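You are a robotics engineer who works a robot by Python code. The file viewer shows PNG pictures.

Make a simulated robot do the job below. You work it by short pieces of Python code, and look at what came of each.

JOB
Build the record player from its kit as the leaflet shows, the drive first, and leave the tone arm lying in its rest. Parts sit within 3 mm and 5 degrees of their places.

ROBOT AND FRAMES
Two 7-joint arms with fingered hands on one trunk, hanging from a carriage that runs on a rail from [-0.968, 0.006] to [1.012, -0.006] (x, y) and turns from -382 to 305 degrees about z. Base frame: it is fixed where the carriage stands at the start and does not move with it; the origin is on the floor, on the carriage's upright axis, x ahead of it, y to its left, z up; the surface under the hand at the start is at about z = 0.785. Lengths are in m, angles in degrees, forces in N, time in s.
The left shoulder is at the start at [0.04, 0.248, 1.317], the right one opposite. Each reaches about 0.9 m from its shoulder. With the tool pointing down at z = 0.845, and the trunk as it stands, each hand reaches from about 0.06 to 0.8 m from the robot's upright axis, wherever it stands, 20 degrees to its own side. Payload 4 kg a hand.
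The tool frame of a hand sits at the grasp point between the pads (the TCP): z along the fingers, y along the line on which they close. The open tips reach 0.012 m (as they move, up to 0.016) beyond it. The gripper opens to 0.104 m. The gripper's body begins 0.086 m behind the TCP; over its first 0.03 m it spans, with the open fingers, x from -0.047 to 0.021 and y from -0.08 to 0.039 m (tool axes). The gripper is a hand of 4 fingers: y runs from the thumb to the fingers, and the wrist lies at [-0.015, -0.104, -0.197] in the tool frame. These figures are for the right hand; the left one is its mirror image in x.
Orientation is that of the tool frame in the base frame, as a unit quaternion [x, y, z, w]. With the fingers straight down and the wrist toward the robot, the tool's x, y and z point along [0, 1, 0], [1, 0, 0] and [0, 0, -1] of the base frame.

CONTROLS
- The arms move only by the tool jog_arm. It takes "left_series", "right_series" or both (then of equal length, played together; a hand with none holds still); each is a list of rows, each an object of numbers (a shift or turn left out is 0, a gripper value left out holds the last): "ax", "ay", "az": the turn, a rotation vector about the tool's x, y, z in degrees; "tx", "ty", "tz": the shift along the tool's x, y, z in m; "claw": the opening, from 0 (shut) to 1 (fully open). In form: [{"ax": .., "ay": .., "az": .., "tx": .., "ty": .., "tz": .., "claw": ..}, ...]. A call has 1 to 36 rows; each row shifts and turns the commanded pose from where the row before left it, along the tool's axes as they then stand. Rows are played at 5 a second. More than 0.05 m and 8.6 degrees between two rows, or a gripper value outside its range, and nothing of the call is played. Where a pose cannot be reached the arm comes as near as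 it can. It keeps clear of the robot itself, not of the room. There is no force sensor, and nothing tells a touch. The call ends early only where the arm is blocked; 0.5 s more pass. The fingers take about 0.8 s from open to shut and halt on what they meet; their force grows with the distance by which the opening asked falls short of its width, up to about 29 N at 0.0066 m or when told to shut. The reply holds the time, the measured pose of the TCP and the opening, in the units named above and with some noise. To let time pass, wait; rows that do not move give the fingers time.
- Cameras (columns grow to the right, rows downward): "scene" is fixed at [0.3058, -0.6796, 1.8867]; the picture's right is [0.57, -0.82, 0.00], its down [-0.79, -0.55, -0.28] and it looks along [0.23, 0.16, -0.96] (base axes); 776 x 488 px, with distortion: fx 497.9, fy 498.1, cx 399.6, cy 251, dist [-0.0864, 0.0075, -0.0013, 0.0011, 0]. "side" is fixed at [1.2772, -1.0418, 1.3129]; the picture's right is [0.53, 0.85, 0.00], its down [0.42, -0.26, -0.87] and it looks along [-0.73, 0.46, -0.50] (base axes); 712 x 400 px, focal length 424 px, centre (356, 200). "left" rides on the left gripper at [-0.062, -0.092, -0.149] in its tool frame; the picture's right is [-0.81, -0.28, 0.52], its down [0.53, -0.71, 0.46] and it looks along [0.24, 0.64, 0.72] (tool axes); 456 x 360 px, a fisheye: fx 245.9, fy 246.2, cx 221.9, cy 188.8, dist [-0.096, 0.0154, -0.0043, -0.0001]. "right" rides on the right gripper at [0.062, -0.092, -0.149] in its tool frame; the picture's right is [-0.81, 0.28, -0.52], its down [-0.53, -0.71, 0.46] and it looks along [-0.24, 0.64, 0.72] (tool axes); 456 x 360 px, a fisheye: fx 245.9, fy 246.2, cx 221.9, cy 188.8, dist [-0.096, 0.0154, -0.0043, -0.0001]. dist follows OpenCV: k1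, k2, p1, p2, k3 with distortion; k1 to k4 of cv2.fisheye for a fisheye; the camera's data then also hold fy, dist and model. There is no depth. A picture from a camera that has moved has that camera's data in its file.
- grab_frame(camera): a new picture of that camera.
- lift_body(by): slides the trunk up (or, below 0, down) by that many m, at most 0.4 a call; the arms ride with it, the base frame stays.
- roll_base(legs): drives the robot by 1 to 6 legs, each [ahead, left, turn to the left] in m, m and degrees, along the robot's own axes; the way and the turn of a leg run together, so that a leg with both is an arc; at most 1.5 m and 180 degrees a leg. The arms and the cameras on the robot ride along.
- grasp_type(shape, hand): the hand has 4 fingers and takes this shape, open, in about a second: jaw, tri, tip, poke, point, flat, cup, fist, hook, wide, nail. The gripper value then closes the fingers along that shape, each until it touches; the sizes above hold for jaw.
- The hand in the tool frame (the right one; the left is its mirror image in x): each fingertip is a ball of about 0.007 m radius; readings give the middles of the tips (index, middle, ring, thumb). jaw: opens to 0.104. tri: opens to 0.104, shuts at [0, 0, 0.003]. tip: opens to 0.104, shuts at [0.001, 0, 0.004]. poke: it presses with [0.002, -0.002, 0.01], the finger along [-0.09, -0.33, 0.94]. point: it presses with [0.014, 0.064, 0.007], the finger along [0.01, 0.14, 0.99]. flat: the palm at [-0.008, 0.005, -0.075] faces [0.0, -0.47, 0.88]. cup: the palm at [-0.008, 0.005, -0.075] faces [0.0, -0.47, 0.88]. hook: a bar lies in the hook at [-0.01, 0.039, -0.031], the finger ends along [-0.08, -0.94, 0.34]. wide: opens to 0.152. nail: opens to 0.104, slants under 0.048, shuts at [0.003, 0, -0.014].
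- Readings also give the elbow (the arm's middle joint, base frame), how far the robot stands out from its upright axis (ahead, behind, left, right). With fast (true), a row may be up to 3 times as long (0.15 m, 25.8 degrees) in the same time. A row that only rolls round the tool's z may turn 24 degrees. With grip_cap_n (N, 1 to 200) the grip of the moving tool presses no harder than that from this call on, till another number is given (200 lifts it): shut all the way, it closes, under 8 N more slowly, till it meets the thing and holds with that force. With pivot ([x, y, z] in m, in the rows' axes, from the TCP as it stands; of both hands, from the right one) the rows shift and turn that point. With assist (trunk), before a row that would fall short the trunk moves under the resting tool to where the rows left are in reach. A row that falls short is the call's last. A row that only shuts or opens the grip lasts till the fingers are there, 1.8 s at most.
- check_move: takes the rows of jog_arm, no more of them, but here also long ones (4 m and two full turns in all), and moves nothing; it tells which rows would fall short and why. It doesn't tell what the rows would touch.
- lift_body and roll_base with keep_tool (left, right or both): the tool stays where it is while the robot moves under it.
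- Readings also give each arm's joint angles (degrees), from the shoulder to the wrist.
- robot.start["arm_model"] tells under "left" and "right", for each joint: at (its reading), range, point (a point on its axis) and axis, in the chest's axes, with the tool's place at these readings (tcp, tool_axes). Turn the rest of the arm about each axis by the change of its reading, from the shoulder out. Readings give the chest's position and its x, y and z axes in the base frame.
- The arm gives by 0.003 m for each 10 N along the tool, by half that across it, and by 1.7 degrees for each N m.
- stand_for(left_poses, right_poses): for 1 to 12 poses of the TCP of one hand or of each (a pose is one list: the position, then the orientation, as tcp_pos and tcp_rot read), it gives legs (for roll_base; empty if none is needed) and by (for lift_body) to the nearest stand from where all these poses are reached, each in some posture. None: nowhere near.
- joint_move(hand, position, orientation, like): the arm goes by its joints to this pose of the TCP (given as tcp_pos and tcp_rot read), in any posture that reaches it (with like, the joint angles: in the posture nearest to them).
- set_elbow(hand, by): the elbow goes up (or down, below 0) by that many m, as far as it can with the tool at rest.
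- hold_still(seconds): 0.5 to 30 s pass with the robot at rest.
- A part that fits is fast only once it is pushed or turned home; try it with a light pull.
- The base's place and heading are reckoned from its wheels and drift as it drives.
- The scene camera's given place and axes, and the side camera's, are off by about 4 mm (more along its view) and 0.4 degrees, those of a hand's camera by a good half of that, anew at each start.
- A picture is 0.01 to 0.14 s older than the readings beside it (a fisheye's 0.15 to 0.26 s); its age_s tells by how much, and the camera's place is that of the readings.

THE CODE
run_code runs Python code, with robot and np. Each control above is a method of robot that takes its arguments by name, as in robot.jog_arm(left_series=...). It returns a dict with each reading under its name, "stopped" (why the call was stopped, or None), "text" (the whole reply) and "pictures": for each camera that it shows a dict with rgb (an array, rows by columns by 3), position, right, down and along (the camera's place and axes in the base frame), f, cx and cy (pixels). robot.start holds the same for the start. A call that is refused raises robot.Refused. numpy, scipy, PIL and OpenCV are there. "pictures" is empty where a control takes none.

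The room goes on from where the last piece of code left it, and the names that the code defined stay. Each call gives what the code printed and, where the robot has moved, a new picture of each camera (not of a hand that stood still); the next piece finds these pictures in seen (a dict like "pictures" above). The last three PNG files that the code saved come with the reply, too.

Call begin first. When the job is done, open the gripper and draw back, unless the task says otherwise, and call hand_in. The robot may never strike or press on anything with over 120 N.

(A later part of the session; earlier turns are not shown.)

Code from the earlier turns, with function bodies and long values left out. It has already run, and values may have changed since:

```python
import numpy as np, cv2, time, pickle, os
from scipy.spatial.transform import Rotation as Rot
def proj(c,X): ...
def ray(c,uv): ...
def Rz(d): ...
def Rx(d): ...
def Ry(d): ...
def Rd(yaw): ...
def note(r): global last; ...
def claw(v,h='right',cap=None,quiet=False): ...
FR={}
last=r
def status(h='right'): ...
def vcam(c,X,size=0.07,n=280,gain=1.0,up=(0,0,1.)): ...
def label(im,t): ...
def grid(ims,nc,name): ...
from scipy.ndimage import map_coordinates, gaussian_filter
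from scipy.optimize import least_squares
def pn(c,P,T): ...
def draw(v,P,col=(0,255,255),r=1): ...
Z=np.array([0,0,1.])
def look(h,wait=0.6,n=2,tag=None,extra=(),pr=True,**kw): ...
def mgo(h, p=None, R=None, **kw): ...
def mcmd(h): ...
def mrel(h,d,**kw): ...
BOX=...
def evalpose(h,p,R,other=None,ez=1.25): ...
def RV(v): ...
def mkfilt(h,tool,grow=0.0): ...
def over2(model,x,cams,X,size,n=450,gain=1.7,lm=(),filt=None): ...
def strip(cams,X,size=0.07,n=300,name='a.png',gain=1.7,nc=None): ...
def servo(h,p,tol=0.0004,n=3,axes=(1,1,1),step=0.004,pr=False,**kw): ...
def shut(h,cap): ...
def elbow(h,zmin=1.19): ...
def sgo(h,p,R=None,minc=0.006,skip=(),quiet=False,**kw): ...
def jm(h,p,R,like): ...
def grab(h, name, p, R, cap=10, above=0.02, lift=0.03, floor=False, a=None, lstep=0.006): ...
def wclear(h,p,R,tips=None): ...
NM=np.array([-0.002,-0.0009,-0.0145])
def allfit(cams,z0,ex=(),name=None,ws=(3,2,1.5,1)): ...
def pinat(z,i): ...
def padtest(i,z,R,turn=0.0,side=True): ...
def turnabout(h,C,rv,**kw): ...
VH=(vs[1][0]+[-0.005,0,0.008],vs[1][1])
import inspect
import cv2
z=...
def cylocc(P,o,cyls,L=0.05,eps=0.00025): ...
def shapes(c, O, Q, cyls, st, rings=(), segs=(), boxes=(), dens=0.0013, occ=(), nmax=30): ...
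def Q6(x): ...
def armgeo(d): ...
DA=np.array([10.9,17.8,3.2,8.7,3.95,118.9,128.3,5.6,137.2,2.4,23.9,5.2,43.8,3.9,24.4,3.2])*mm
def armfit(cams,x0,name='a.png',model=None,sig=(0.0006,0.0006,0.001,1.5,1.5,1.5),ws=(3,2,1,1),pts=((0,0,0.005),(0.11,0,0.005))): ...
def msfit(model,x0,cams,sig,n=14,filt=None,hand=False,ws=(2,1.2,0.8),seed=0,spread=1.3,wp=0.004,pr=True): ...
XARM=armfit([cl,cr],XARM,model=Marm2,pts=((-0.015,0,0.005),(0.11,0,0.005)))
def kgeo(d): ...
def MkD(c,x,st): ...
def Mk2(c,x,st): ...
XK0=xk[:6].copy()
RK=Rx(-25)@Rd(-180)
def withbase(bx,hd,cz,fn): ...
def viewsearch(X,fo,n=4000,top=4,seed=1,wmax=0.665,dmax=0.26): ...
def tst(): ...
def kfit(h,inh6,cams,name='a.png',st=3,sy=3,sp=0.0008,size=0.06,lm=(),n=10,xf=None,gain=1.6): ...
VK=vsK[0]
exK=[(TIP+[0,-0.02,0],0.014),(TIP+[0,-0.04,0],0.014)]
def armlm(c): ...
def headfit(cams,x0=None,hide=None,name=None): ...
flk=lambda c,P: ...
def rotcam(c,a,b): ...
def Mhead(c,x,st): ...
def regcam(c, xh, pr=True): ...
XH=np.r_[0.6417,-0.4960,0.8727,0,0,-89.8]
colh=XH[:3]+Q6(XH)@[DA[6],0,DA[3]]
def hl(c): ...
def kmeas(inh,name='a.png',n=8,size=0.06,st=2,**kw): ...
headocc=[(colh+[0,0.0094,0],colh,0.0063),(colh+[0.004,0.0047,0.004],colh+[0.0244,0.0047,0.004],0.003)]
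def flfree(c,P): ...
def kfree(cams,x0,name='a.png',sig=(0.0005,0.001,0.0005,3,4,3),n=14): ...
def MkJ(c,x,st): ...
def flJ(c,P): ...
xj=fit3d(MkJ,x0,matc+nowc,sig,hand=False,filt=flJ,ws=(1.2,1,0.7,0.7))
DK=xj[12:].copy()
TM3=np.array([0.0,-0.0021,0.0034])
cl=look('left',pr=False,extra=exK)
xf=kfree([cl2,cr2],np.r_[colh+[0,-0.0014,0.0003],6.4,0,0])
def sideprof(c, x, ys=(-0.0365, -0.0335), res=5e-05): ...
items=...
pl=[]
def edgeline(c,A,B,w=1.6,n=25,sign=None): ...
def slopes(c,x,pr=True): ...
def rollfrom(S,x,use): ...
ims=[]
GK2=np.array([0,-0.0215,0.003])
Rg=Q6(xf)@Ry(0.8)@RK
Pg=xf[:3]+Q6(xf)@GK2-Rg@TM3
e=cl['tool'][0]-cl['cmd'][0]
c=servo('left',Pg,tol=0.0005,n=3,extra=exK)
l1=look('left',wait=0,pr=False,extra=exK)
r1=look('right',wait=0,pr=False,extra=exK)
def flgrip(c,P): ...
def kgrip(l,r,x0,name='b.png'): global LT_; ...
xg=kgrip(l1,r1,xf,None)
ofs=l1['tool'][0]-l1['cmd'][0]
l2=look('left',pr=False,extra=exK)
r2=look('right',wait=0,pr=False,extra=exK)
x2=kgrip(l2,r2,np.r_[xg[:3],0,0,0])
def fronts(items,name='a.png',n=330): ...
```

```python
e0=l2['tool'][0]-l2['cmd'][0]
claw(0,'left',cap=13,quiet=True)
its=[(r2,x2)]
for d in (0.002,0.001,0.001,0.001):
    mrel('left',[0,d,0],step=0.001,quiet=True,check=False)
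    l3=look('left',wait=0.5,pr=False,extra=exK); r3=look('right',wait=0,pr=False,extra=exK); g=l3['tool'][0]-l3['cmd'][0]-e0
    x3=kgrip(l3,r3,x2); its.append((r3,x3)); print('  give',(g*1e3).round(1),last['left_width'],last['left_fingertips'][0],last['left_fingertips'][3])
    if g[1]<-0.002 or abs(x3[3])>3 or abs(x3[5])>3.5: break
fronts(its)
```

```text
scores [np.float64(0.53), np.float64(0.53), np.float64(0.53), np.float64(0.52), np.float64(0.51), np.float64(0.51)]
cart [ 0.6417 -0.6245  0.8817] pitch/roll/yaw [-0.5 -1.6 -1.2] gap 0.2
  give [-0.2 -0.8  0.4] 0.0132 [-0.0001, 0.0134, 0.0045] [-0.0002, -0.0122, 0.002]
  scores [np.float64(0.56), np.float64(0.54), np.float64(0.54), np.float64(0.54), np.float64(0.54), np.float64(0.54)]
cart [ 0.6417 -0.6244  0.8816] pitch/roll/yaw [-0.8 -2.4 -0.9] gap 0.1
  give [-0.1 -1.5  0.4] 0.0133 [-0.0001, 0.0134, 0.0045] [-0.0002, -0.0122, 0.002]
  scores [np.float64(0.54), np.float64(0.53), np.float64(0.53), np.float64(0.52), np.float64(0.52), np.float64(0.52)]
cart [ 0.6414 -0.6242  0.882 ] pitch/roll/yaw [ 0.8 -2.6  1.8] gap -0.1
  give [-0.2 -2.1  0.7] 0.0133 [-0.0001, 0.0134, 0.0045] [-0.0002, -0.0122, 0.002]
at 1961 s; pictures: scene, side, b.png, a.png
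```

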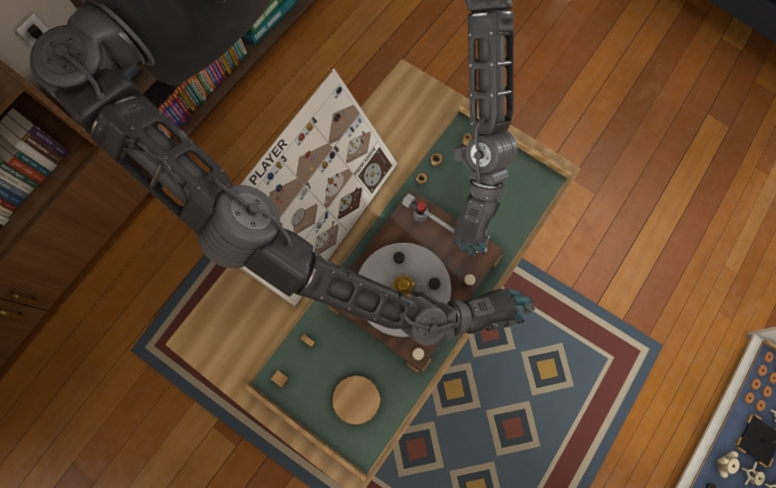

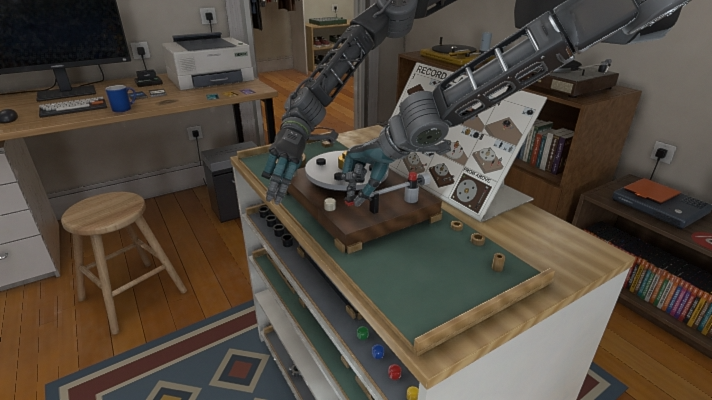

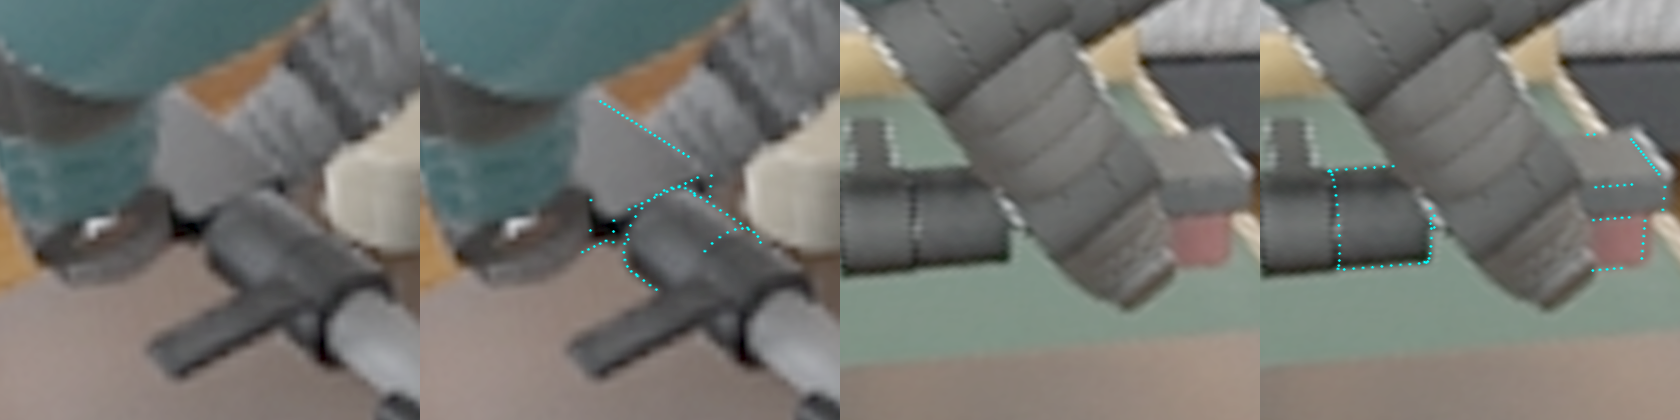

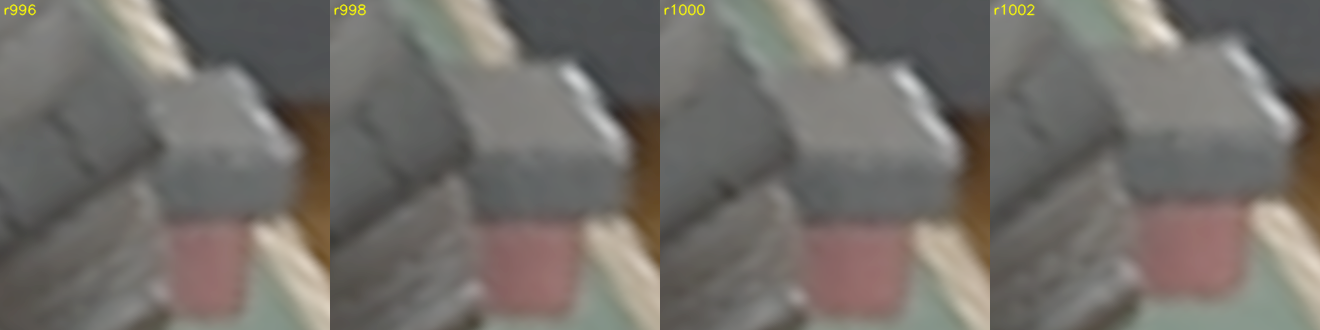

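```python
its=[(r3,x3)]
for d in (0.003,0.0015,0.0012):
    mrel('left',[0,-d,0],step=0.0015,quiet=True,check=False)
    l4=look('left',wait=0.5,pr=False,extra=exK); r4=look('right',wait=0,pr=False,extra=exK); g=l4['tool'][0]-l4['cmd'][0]-e0
    x4=kgrip(l4,r4,x3,None); its.append((r4,x4)); print('  give',(g*1e3).round(1),last['left_width'])
    if colh[1]-x4[1]>0.0022: break
strip([a for a,b in its],colh+[0,-0.012,0],0.055,400,'a.png',1.8)
```

```text
scores [np.float64(0.54), np.float64(0.54), np.float64(0.54), np.float64(0.53), np.float64(0.52), np.float64(0.51)]
cart [ 0.6413 -0.6242  0.8817] pitch/roll/yaw [ 1.  -1.   1.4] gap -0.1
  give [-0.1 -0.2  0. ] 0.0133
  scores [np.float64(0.55), np.float64(0.53), np.float64(0.53), np.float64(0.52), np.float64(0.52), np.float64(0.47)]
cart [ 0.6418 -0.625   0.8818] pitch/roll/yaw [ 0.1 -2.9  1. ] gap 0.7
  give [ 0.9 -0.   0. ] 0.0133
  scores [np.float64(0.52), np.float64(0.5), np.float64(0.49), np.float64(0.48), np.float64(0.46), np.float64(0.45)]
cart [ 0.6417 -0.6253  0.8819] pitch/roll/yaw [ 0.3 -2.4  0.8] gap 1.0
  give [ 0.6  0.5 -0. ] 0.0133
at 1964 s; pictures: scene, left, side, a.png
```

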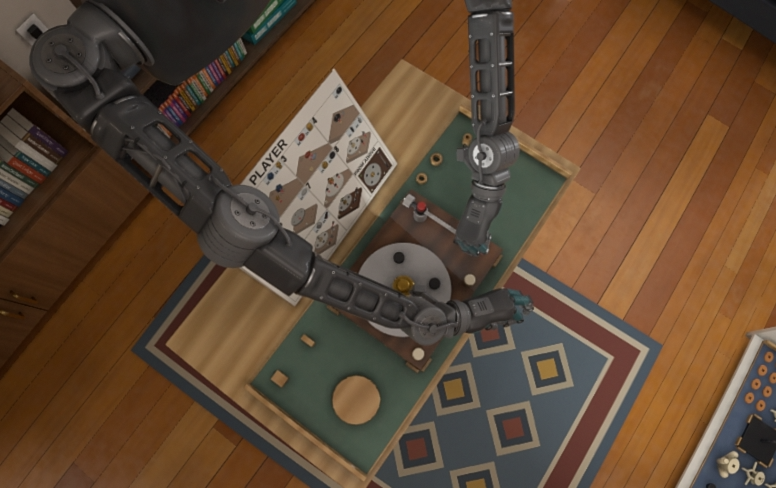

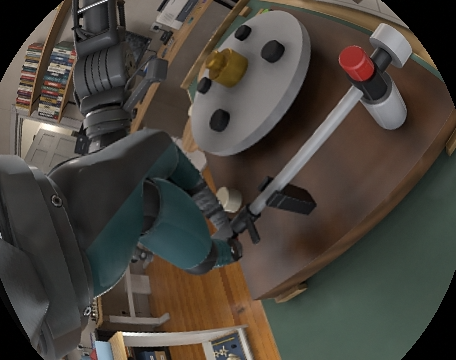

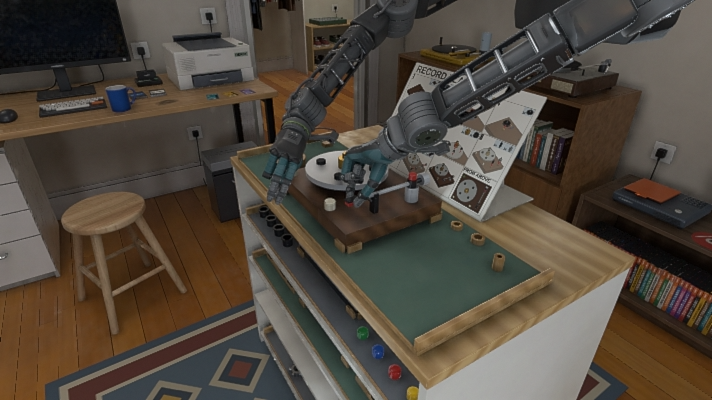

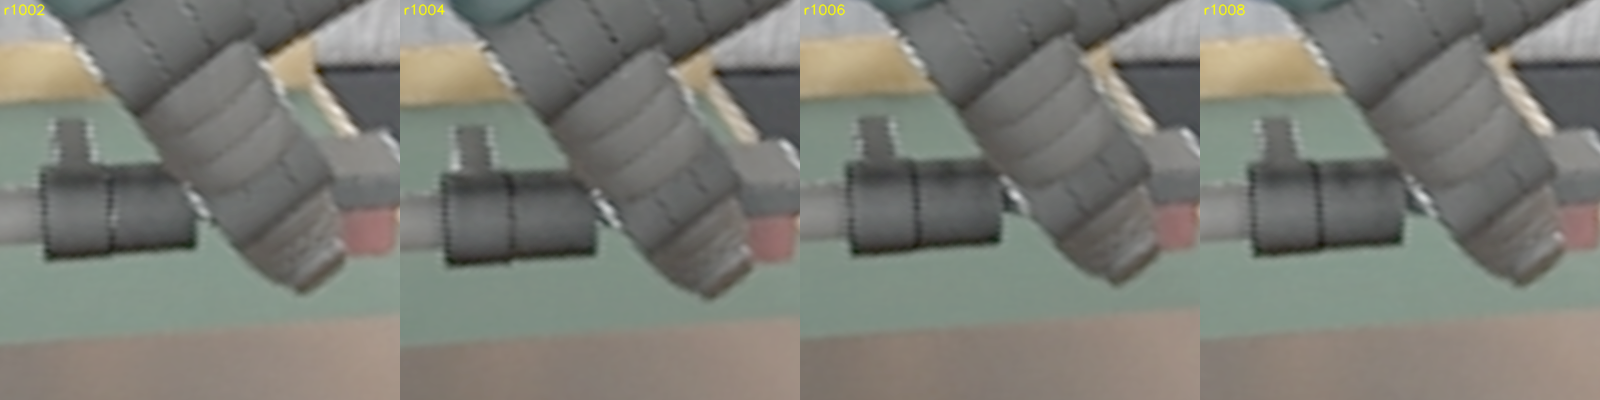

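```python
mrel('left',[0,-0.0012,0],step=0.0012,quiet=True,check=False)
l5=look('left',wait=0.5,pr=False,extra=exK); r5=look('right',wait=0,pr=False,extra=exK); print('give',((l5['tool'][0]-l5['cmd'][0]-e0)*1e3).round(1))
mrel('left',[-0.0003,0.0026,0],step=0.0013,quiet=True,check=False)
claw(0.019/0.104,'left',cap=3,quiet=True); claw(0.032/0.104,'left',cap=3,quiet=True); mrel('left',[0,0,0.03],step=0.009,quiet=True)
cl=look('left',pr=False,extra=exK); cr=look('right',wait=0,pr=False,extra=exK); cl2,cr2=regcam(cl,XH),regcam(cr,XH)
xF=kfree([cl2,cr2],np.r_[colh+[0,-0.0003,0],0,0,0])
for c in (cl2,cr2): kfree([c],xF,name=None,n=6)
S=slopes(cl,xF); S.update({'R'+a:b for a,b in slopes(cr,xF).items()}); print('slopes',rollfrom(S,xF,['front','far','redb','low','Rfar','Rredb','Rlow']).round(1))
strip([r4,r5,cr],colh+[0,-0.012,0],0.06,450,'b.png',1.8)
fronts([(FR['r979'],xj[6:12]),(FR['r989'],xf),(r2,x2),(cr,xF)],'c.png')
```

```text
give [ 1.4  1.6 -0.1]
  reg l1011 [-0.54 -0.03  0.37]
  reg r1012 [-0.04 -0.74  0.05]
  scores [np.float64(0.6), np.float64(0.6), np.float64(0.6), np.float64(0.59), np.float64(0.59), np.float64(0.57)]
cart [ 0.6419 -0.6245  0.8815] pitch/roll/yaw [-0.2 -0.9 -0.2] gap 0.2
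  scores [np.float64(0.76), np.float64(0.76), np.float64(0.75), np.float64(0.73), np.float64(0.36), np.float64(0.29)]
cart [ 0.6418 -0.6255  0.8818] pitch/roll/yaw [ 0.5  1.7 -0.4] gap 1.2
  scores [np.float64(0.64), np.float64(0.64), np.float64(0.64), np.float64(0.64), np.float64(0.61), np.float64(0.57)]
cart [ 0.6418 -0.6243  0.8815] pitch/roll/yaw [-0.8 -2.  -1.5] gap 0.0
slopes [ 0.  -0.3  0.1]
at 1970 s; pictures: scene, left, side, a.png, b.png, c.png
```

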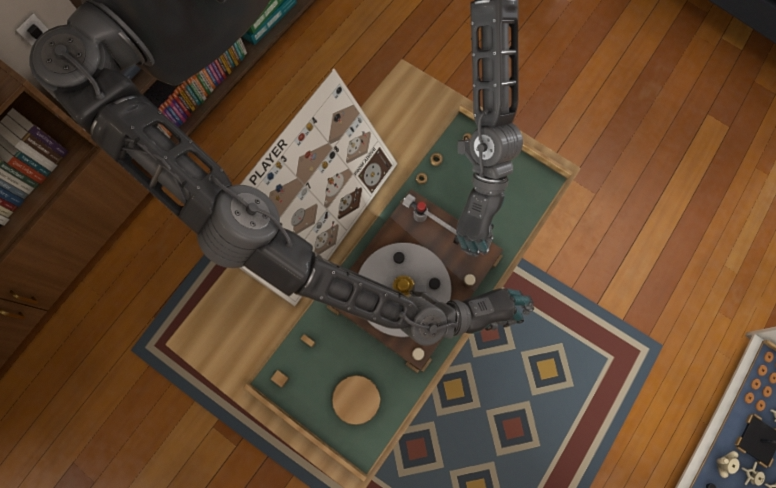

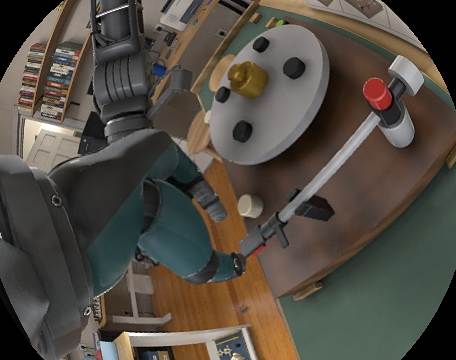

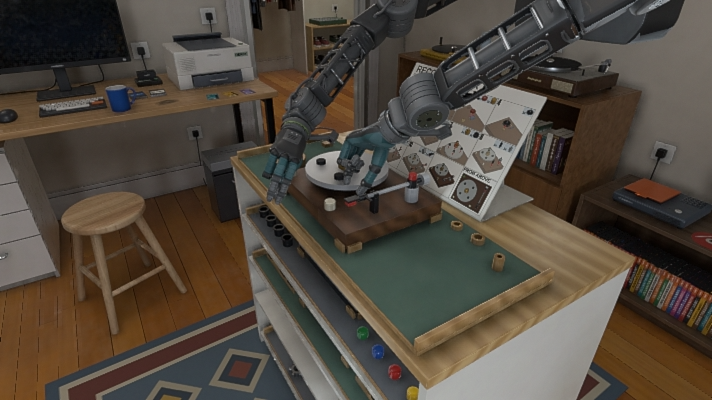

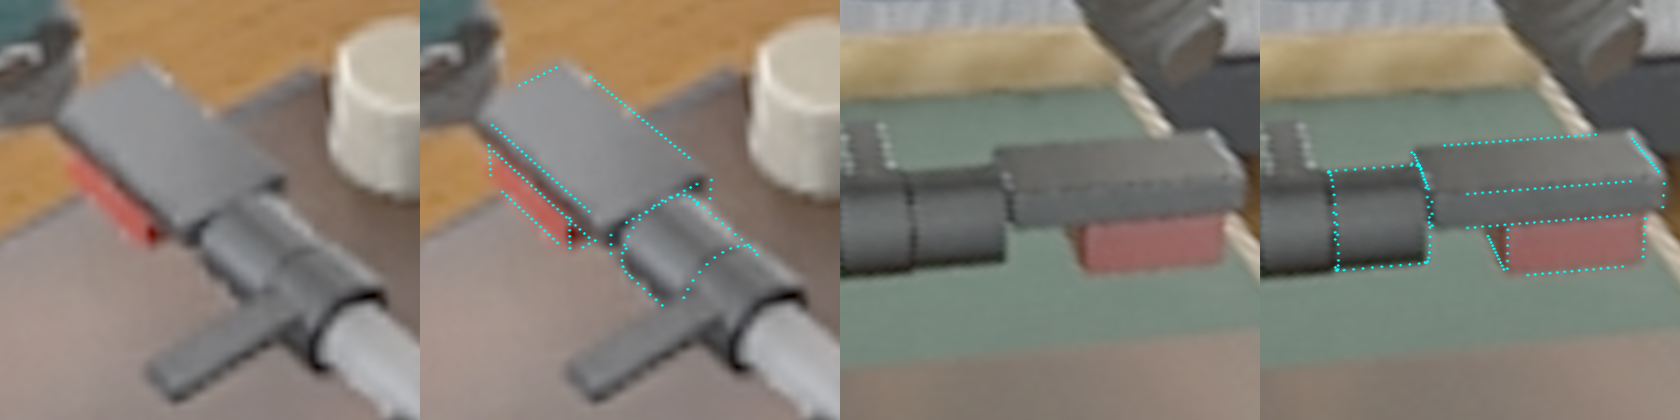

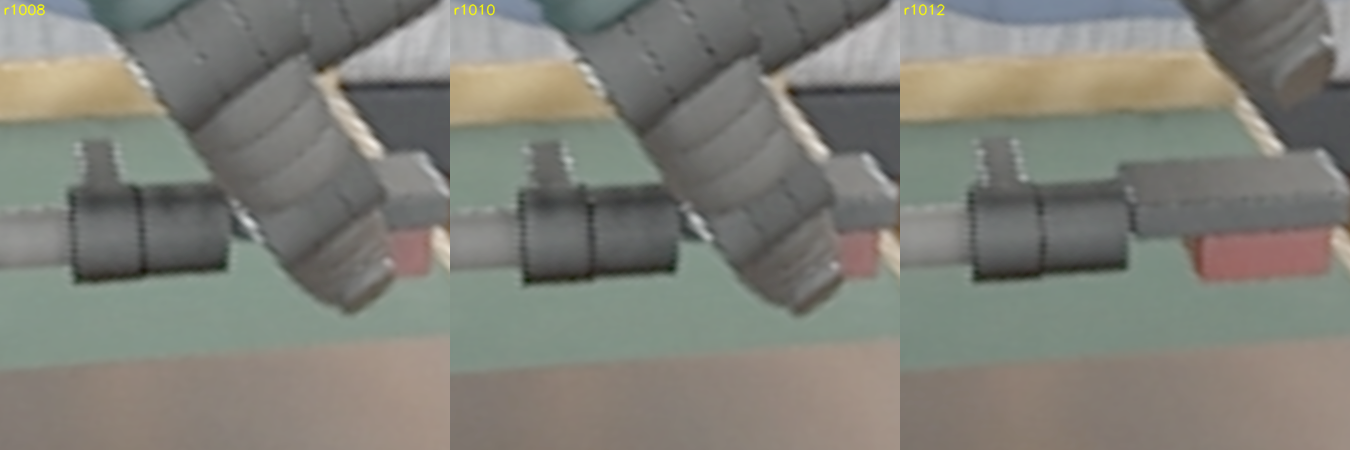

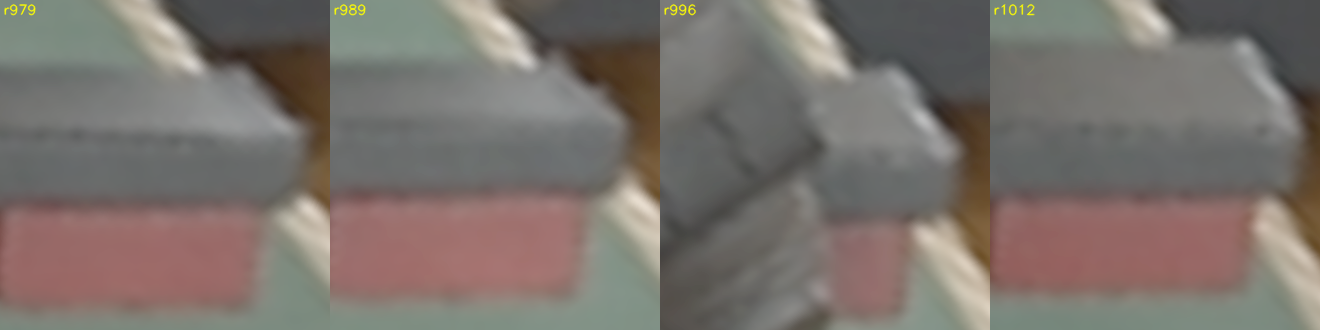

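```python
BOX['tonearm']=(0.633,0.668,-0.665,-0.451,0.889)
def Marm3(c,x,st):
    g=armgeo(DA); zt=DA[3]; s=DA[10]; c1=DA[6]
    g['cyls']=[cy for i,cy in enumerate(g['cyls']) if i!=3]+[((-s-0.016,0,zt),(-s,0,zt),0.013),((c1,0,zt),(c1+0.011,0,zt),0.006)]
    g['occ']=[((0,0,DA[1]),(0,0,DA[1]+0.0125),0.009),((c1+0.011,0,zt),(c1+0.039,0,zt),0.0075)]; g['rings']=[]
    return shapes(c,x[:3],Q6(x),st=st,**g)
cv=[cl]
mrel('left',[0.01,0.0,0.03],quiet=True)
sgo('left',[0.66,-0.56,0.95],Rx(-5)@Rd(-175),astep=5); cv.append(look('left'))
cr=look('right',wait=0,pr=False)
XAF=armfit([cv[1],cr,cv[0]],XARM,model=Marm3,pts=((-0.012,0,0.005),(0.125,0,0.003)),name='b.png')
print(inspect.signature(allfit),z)
z_=allfit([cv[0],cv[1]],z,name='a.png',ws=(5,3,2,1))
```

```text
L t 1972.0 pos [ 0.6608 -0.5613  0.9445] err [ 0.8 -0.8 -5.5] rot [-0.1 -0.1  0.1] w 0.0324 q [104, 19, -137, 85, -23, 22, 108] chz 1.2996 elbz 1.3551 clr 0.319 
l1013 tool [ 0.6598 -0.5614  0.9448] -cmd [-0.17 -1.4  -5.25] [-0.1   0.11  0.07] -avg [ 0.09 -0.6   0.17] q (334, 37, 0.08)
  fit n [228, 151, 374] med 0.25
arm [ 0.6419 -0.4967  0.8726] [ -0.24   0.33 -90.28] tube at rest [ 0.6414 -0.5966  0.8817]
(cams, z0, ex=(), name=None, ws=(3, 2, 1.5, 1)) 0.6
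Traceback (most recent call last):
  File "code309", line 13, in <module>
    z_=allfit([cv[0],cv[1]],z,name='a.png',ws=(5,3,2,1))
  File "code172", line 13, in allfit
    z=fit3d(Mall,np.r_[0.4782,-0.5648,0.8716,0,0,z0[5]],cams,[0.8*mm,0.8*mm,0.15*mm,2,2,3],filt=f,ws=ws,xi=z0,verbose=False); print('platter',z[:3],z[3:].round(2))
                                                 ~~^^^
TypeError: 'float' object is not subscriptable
at 1973 s; pictures: scene, left, side, b.png
```

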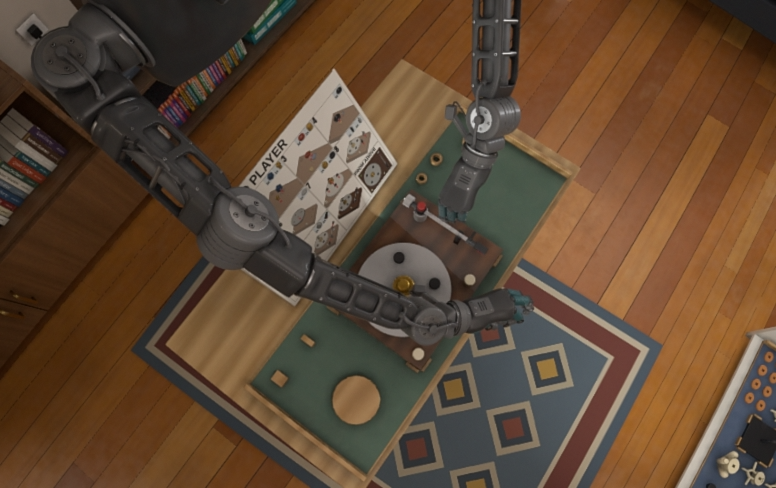

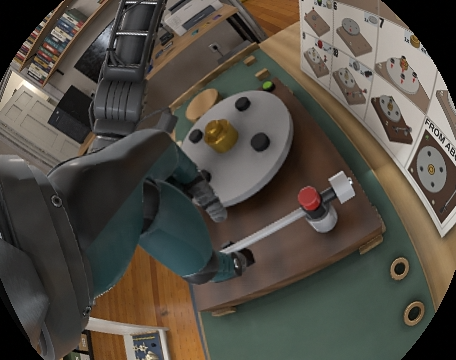

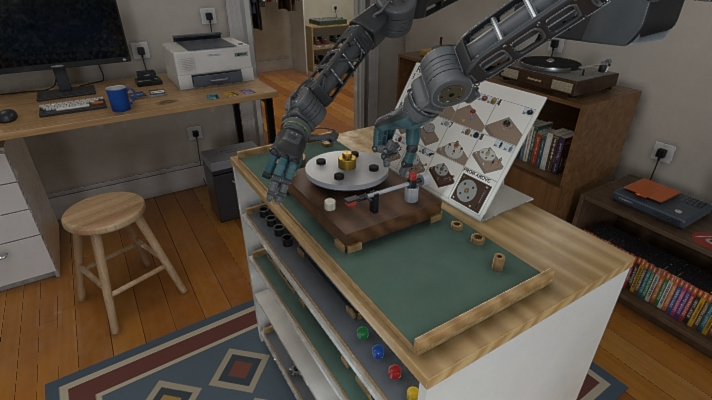

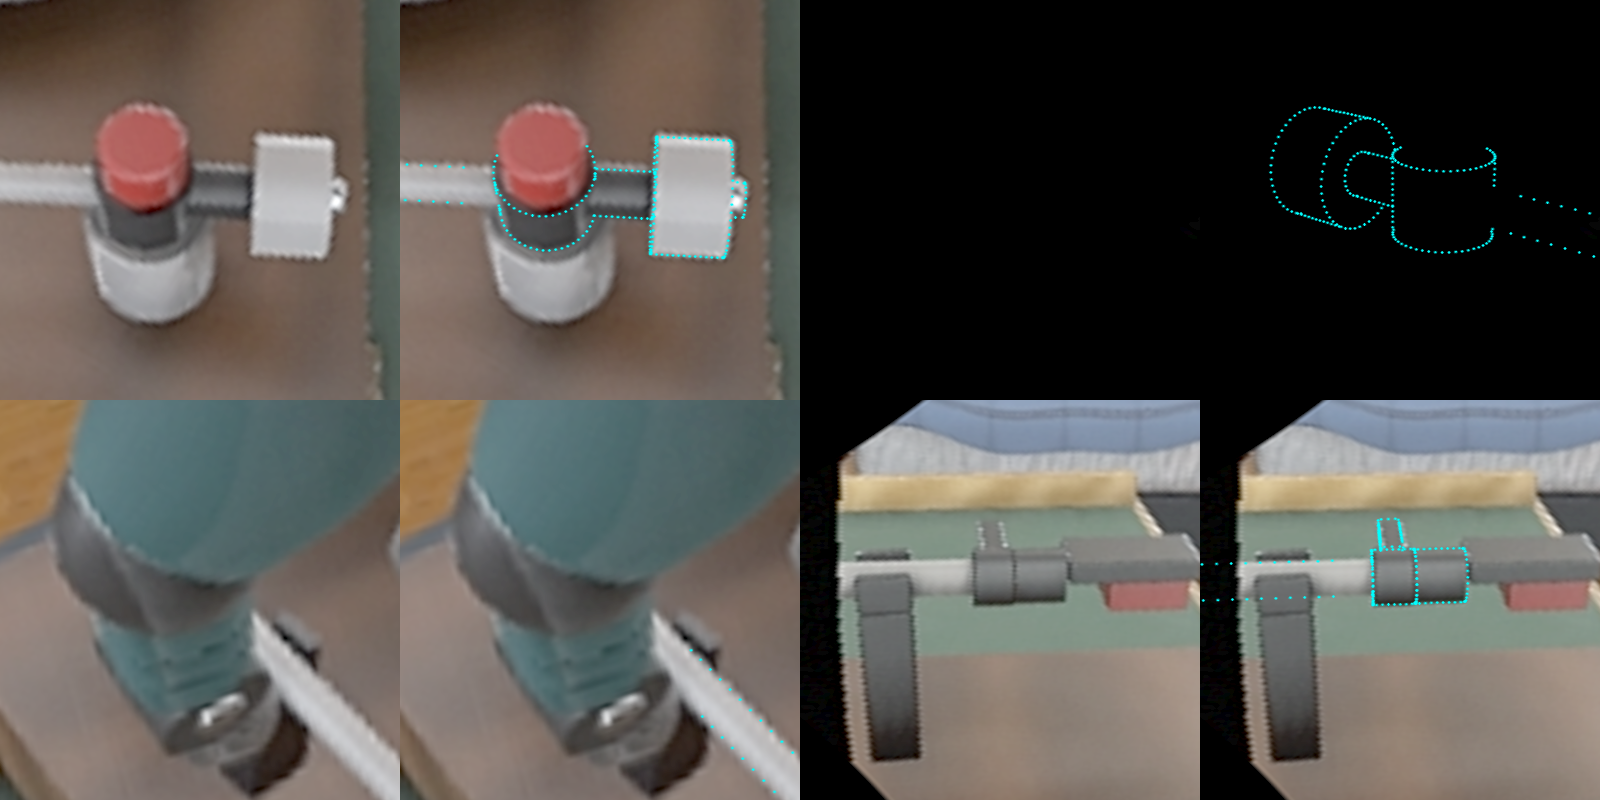

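```python
sgo('right',VK[0]+[-0.03,0.03,0.07],VK[1],step=0.025); sgo('right',VH[0]+[-0.12,0.0,0.07],VH[1],step=0.03); elbow('right',1.24)
cr=look('right'); cl=look('left',wait=0)
z=np.array([0.478,-0.565,0.8716,-1.8,-0.4,44.5])
for cs_ in ([cv[0]],[cl],[cr]): allfit(cs_,z,ws=(5,3,2,1))
z=allfit([cl,cr,cv[0]],z,name='a.png',ws=(5,3,2,1))
```

```text
R t 1975.4 pos [ 0.5197 -0.7456  0.9592] err [ 0.6  1.2 -1. ] rot [-0.1 -0.   0.2] w 0.0566 q [85, 28, -120, 63, 43, 12, 30] chz 1.2996 elbz 1.2531 clr 0.223 
R t 1978.4 pos [ 0.4652 -0.6266  1.03  ] err [ 2.5  1.4 -0.3] rot [0.  0.1 0.3] w 0.0566 q [88, 49, -121, 78, 24, 49, 11] chz 1.3002 elbz 1.2776 clr 0.254 
r1015 tool [ 0.4648 -0.6269  1.0291] -cmd [ 2.08  0.64 -1.21] [-0.09  0.04  0.25] -avg [ 0.42  0.13 -0.2 ] q (521, 0, 0.08)
l1016 tool [ 0.6594 -0.5614  0.9448] -cmd [-0.6  -1.4  -5.18] [-0.13  0.06  0.06] -avg [ 0.7  -0.39 -0.21] q (343, 37, 0.08)
platter [ 0.4785 -0.5646  0.8715] [-0.72 -0.48 42.85]
platter [ 0.4783 -0.5644  0.8716] [-0.78 -0.55 42.78]
platter [ 0.4778 -0.5644  0.8715] [-0.88 -0.2  42.85]
platter [ 0.478  -0.5646  0.8713] [-0.87 -0.36 42.89]
at 1979 s; pictures: scene, right, side
```

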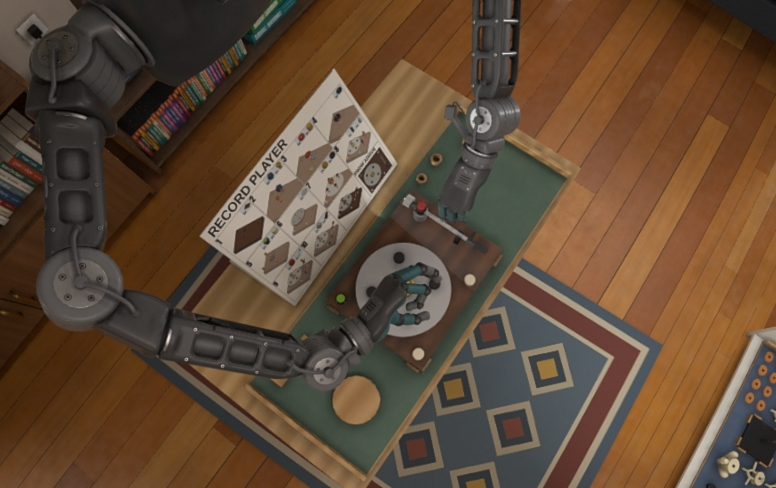

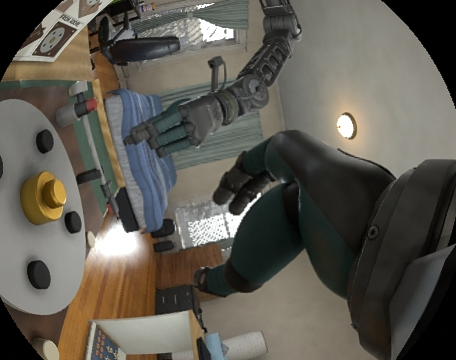

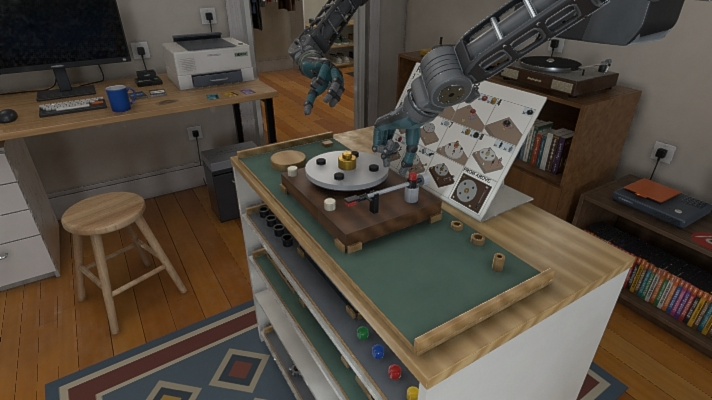

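```python
for k in ['l680','l700','l715','l723','l739','r750','r763','l764','l802','l824','l841','l902','l922','l960','l988','l1011','l1016']:
    c=FR.get(k)
    if c is None or 'read' not in c: continue
    print(k,round(c['read']['clock']),end=' ')
    try: allfit([c],np.r_[z[:5],43.7],ws=(5,3,2,1))
    except Exception as e: print('fail')
```

```text
l680 1398 platter [ 0.4782 -0.5644  0.8715] [-0.44 -0.35 44.3 ]
l700 1440 platter [ 0.4781 -0.5642  0.8715] [-0.7  -0.31 44.09]
l715 1471 platter [ 0.4783 -0.5644  0.8714] [-0.57 -0.46 44.11]
l723 1480 platter [ 0.4781 -0.5644  0.8715] [-0.63 -0.45 44.03]
l739 1496 platter [ 0.4781 -0.5644  0.8715] [-0.68 -0.37 44.04]
r750 1525 platter [ 0.4786 -0.5641  0.8716] [-0.51 -0.02 44.24]
r763 1566 platter [ 0.478  -0.5644  0.8716] [-0.89 -0.34 44.1 ]
l764 1566 platter [ 0.478  -0.5647  0.8716] [-0.34 -0.52 44.09]
l802 1635 platter [ 0.4779 -0.5645  0.8716] [-1.09 -0.59 43.72]
l824 1681 platter [ 0.478  -0.5645  0.8715] [-0.64 -0.32 43.68]
l841 1702 platter [ 0.478  -0.5644  0.8715] [-0.61 -0.43 43.62]
l902 1817 platter [ 0.478  -0.5645  0.8716] [-1.09 -0.12 43.7 ]
l922 1832 platter [ 0.4783 -0.5646  0.8716] [-0.93 -0.06 43.7 ]
l960 1919 platter [ 0.4785 -0.5649  0.8714] [-0.83 -0.45 43.25]
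l988 1948 platter [ 0.4783 -0.5648  0.8715] [-0.67 -0.5  42.95]
l1011 1970 platter [ 0.4785 -0.5647  0.8715] [-0.78 -0.5  42.85]
l1016 1979 platter [ 0.4783 -0.5645  0.8716] [-0.82 -0.55 42.76]
at 1979 s; pictures: none, as the robot has not moved
```

```python
sgo('right',VH[0]+[-0.235,0.0,0.05],VH[1],step=0.03)
print([pinat(z,i).round(4) for i in range(4)])
ip=int(np.argmin([np.linalg.norm(pinat(z,i)[:2]-[0.524,-0.61]) for i in range(4)])); B=pinat(z,ip); RP=Rd(-137)
note(robot.grasp_type(shape='nail',hand='left')); claw(0.034/0.104,'left',cap=6,quiet=True)
p=np.r_[(B-RP@NM)[:2],B[2]-0.0045]; print(p,'wclear',wclear('left',p,RP),evalpose('left',p,RP,None,1.22))
sgo('left',np.r_[p[:2],0.935],RP,astep=5); cl=look('left'); cr=look('right',wait=0); z=allfit([cl,cr],z,ws=(3,2,1))
```

```text
R t 1980.9 pos [ 0.3464 -0.6284  1.011 ] err [-1.3 -0.4  0.7] rot [ 0.  -0.   0.4] w 0.0566 q [86, 53, -123, 64, 21, 66, 14] chz 1.2898 elbz 1.2592 clr 0.244 
[array([ 0.5264, -0.5197,  0.8709]), array([ 0.4331, -0.5162,  0.8702]), array([ 0.4297, -0.6095,  0.8716]), array([ 0.5229, -0.6129,  0.8723])]
[ 0.5236 -0.615   0.8678] wclear 0.0401 {'env': (np.float64(-0.009), 'platter'), 'pair': np.float64(0.116), 'q': array([  90.,   -9., -143.,   52.,  -38.,   15.,  168.]), 'e': np.float64(0.021), 'aenv': np.float64(0.119), 'apair': np.float64(0.184), 'elb': array([ 0.81, -0.37,  1.27])}
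Traceback (most recent call last):
  File "code312", line 6, in <module>
    sgo('left',np.r_[p[:2],0.935],RP,astep=5); cl=look('left'); cr=look('right',wait=0); z=allfit([cl,cr],z,ws=(3,2,1))
    ~~~^^^^^^^^^^^^^^^^^^^^^^^^^^^^^^^^^^^^^^
  File "code89", line 23, in sgo
    mgo(h,p0+(p-p0)*i/N,R0_@Rot.from_rotvec(dv*i/N).as_matrix(),quiet=True,**kw); guard(h)
    ~~~^^^^^^^^^^^^^^^^^^^^^^^^^^^^^^^^^^^^^^^^^^^^^^^^^^^^^^^^^^^^^^^^^^^^^^^^^
  File "code14", line 17, in go
    raise RuntimeError('CHECK: '+c['text'])
RuntimeError: CHECK: left hand would fall short: row 2 (row 2: joint 3, 7 at its end (1 is at the shoulder); short by 0.015 m and 4.0 degrees; another posture of the arm reaches the last pose; with assist the robot looks for a place from which the rows are in reach)
left fingertips at the last pose, as now bent (base frame): [[0.504, -0.633, 0.944], [0.532, -0.622, 0.978], [0.545, -0.631, 0.986], [0.54, -0.6, 0.946]]
at 1985 s; pictures: scene, right, left, side
```

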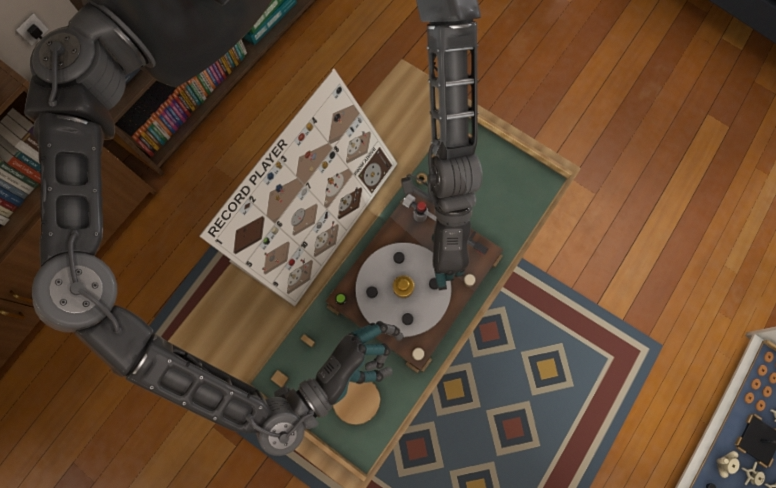

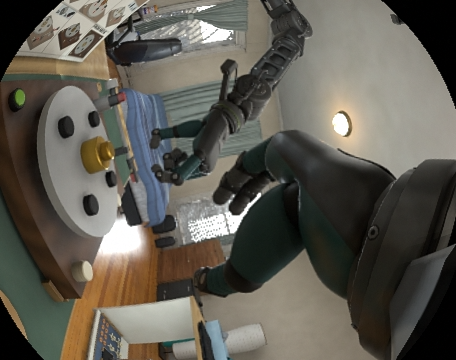

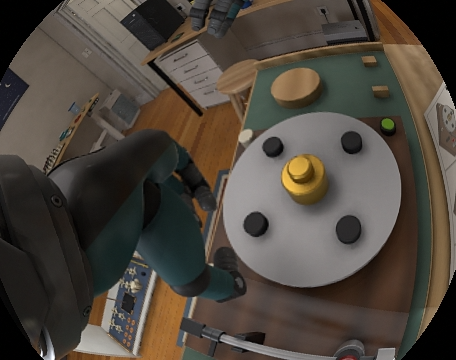

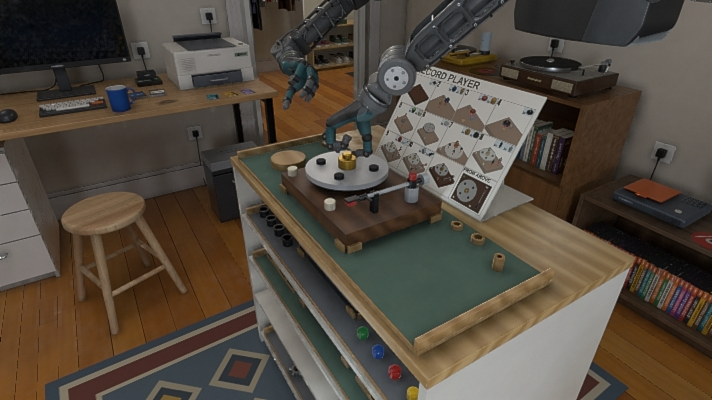

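```python
import inspect
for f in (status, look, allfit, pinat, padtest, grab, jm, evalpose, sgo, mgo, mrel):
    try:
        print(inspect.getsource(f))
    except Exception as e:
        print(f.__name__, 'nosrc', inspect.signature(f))
status()
print(z)
```

```text
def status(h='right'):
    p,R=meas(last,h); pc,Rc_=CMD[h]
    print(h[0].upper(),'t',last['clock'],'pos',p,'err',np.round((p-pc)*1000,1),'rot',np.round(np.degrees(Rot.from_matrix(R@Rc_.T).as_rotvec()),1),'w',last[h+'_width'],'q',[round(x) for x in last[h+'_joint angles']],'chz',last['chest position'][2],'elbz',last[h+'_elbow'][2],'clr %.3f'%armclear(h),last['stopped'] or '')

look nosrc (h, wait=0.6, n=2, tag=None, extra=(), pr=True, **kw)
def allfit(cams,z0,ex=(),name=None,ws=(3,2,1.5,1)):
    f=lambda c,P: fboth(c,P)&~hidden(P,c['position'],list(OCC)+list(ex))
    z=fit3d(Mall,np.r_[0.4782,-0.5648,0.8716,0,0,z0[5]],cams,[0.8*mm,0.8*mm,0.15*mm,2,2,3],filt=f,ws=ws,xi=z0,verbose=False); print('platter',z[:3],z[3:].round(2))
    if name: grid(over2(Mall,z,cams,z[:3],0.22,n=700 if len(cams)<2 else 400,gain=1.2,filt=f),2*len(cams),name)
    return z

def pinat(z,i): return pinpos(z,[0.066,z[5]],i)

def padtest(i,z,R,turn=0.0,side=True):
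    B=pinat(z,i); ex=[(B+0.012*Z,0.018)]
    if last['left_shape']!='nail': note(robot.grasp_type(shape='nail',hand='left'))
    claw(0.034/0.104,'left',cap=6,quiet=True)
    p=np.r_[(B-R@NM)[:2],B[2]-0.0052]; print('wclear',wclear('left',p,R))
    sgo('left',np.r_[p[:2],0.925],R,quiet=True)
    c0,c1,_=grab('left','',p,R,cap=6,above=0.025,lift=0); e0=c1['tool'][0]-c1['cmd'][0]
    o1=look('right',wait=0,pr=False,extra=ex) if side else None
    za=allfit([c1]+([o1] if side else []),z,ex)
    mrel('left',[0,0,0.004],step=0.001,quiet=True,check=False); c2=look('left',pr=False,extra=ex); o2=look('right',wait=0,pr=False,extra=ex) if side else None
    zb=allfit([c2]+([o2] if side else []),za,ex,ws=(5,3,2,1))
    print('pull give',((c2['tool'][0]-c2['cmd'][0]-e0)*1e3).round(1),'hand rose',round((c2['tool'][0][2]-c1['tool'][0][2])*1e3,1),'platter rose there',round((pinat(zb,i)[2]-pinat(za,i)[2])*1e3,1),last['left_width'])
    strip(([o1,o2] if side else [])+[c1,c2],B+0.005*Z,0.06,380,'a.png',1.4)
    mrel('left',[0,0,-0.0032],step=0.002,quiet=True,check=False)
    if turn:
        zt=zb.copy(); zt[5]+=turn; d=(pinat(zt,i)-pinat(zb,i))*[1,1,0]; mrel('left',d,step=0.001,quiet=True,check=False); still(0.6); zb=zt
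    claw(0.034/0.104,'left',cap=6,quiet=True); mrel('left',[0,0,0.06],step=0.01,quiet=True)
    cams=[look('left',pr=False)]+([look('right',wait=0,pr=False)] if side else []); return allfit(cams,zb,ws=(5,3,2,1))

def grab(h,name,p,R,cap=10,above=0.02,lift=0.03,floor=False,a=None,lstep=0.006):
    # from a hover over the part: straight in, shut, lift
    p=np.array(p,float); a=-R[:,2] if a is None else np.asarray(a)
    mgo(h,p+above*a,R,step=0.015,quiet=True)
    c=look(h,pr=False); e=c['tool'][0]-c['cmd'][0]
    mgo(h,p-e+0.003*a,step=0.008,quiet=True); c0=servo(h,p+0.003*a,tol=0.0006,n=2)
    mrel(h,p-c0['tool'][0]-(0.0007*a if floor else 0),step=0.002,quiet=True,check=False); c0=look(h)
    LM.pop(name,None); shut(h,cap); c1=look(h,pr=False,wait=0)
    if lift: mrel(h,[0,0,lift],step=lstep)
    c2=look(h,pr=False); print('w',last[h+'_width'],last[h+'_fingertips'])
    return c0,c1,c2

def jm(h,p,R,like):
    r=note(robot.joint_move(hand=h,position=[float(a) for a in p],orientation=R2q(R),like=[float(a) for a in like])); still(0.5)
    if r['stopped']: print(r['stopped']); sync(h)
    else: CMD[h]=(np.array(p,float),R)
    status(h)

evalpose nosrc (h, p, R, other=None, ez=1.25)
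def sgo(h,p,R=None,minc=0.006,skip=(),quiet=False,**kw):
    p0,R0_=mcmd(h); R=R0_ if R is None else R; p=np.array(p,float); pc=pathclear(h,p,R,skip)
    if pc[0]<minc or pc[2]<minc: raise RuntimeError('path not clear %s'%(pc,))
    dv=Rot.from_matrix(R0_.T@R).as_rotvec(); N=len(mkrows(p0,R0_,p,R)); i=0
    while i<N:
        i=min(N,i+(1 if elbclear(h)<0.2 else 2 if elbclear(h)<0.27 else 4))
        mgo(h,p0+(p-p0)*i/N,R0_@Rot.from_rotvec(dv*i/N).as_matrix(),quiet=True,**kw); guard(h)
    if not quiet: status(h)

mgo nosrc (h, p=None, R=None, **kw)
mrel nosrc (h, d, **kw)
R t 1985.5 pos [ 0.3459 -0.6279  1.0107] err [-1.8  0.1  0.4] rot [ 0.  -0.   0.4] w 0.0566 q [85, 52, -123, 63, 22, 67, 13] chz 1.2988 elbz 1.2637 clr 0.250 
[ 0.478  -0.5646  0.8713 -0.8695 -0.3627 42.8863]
at 1985 s; pictures: none, as the robot has not moved
```

```python
status('left')
print(mcmd('left'))
B=pinat(z,3); print(B, NM)
for yw in (-120,-130,-137,-145,-155,-165,-175,175):
    R=Rd(yw); p=np.r_[(B-R@NM)[:2],B[2]-0.0052]
    try: print(yw,p,'wclear',wclear('left',p,R)); print('   ',evalpose('left',p,R))
    except Exception as e: print(yw,'err',e)
for i in range(4): print(i,pinat(z,i))
```

```text
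L t 1985.5 pos [ 0.5504 -0.6067  0.9334] err [-0.5 -2.2 -4.6] rot [-0.4 -0.2  0.2] w 0.0339 q [106, -6, -148, 71, -30, 9, 162] chz 1.2988 elbz 1.3592 clr 0.310 
(array([ 0.5509, -0.604 ,  0.938 ]), array([[ 0.5793, -0.8151,  0.0047],
       [-0.8149, -0.5793, -0.0171],
       [ 0.0167,  0.0061, -0.9998]]))
[ 0.5229 -0.6129  0.8723] [-0.002  -0.0009 -0.0145]
-120 [ 0.5242 -0.6147  0.8671] wclear 0.0324
    {'env': (np.float64(-0.009), 'platter'), 'pair': np.float64(0.118), 'q': array([  73.,  -19., -143.,   17.,  -33.,   29.,  168.]), 'e': np.float64(0.0713), 'aenv': np.float64(0.108), 'apair': np.float64(0.165), 'elb': array([ 0.76, -0.33,  1.19])}
-130 [ 0.5239 -0.6149  0.8671] wclear 0.038
    {'env': (np.float64(-0.009), 'platter'), 'pair': np.float64(0.117), 'q': array([  86.,  -10., -143.,   45.,  -35.,   16.,  168.]), 'e': np.float64(0.0414), 'aenv': np.float64(0.116), 'apair': np.float64(0.184), 'elb': array([ 0.81, -0.36,  1.25])}
-137 [ 0.5236 -0.615   0.8671] wclear 0.0401
    {'env': (np.float64(-0.009), 'platter'), 'pair': np.float64(0.116), 'q': array([  89.,  -10., -143.,   50.,  -39.,   15.,  168.]), 'e': np.float64(0.0187), 'aenv': np.float64(0.117), 'apair': np.float64(0.183), 'elb': array([ 0.81, -0.36,  1.27])}
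-145 [ 0.5233 -0.6151  0.8671] wclear 0.0368
    {'env': (np.float64(-0.009), 'platter'), 'pair': np.float64(0.114), 'q': array([  88.,   -7., -137.,   53.,  -50.,   16.,  168.]), 'e': np.float64(0.0), 'aenv': np.float64(0.118), 'apair': np.float64(0.183), 'elb': array([ 0.83, -0.36,  1.26])}
-155 [ 0.523  -0.6151  0.8671] wclear 0.0311
    {'env': (np.float64(-0.009), 'platter'), 'pair': np.float64(0.113), 'q': array([  85.,   -6., -134.,   47.,  -32.,   23.,  139.]), 'e': np.float64(0.0), 'aenv': np.float64(0.124), 'apair': np.float64(0.188), 'elb': array([ 0.83, -0.36,  1.25])}
-165 [ 0.5226 -0.6151  0.8671] wclear 0.0245
    {'env': (np.float64(-0.009), 'platter'), 'pair': np.float64(0.11), 'q': array([  80.,   -7., -126.,   39.,  -32.,   33.,  123.]), 'e': np.float64(0.0), 'aenv': np.float64(0.123), 'apair': np.float64(0.191), 'elb': array([ 0.82, -0.36,  1.23])}
-175 [ 0.5222 -0.615   0.8671] wclear 0.0171
    {'env': (np.float64(-0.009), 'platter'), 'pair': np.float64(0.108), 'q': array([  76.,  -12., -126.,   25.,  -25.,   45.,  107.]), 'e': np.float64(0.0), 'aenv': np.float64(0.123), 'apair': np.float64(0.191), 'elb': array([ 0.79, -0.34,  1.21])}
175 [ 0.5219 -0.6148  0.8671] wclear 0.0096
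    {'env': (np.float64(-0.009), 'platter'), 'pair': np.float64(0.106), 'q': array([ 69., -16., -92.,  10., -59.,  59.,  97.]), 'e': np.float64(0.0092), 'aenv': np.float64(0.112), 'apair': np.float64(0.193), 'elb': array([ 0.76, -0.33,  1.19])}
0 [ 0.5264 -0.5197  0.8709]
1 [ 0.4331 -0.5162  0.8702]
2 [ 0.4297 -0.6095  0.8716]
3 [ 0.5229 -0.6129  0.8723]
at 1985 s; pictures: none, as the robot has not moved
```

```python
ip=3; RP=Rd(-154); B=pinat(z,ip); p=np.r_[(B-RP@NM)[:2],B[2]-0.0045]
sgo('left',np.r_[mcmd('left')[0][:2],0.938],RP)
sgo('left',np.r_[p[:2],0.925],RP)
cl=look('left'); cr=look('right',wait=0)
z=allfit([cl,cr],z,name='a.png',ws=(5,3,2,1))
```

```text
L t 1986.3 pos [ 0.5515 -0.6065  0.933 ] err [ 0.6 -2.  -5. ] rot [-0.4 -0.3  0.2] w 0.0339 q [98, 1, -135, 66, -40, 19, 152] chz 1.2995 elbz 1.3201 clr 0.302 
L t 1987.4 pos [ 0.5227 -0.6195  0.9215] err [-0.3 -3.9 -3.5] rot [-0.2 -0.1  0.2] w 0.0339 q [93, -3, -132, 56, -42, 23, 152] chz 1.2923 elbz 1.2894 clr 0.276 
l1017 tool [ 0.5225 -0.6187  0.9209] -cmd [-0.53 -3.58 -4.05] [-0.27 -0.19  0.43] -avg [0.44 0.3  0.12] q (246, 5, 0.09)
r1018 tool [ 0.3472 -0.628   1.0098] -cmd [-0.52 -0.46 -0.45] [-0.06  0.09  0.11] -avg [ 1.36 -0.31  0.36] q (523, 0, 0.1)
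platter [ 0.4783 -0.5645  0.8714] [-0.87 -0.14 42.94]
at 1988 s; pictures: scene, left, side, a.png
```

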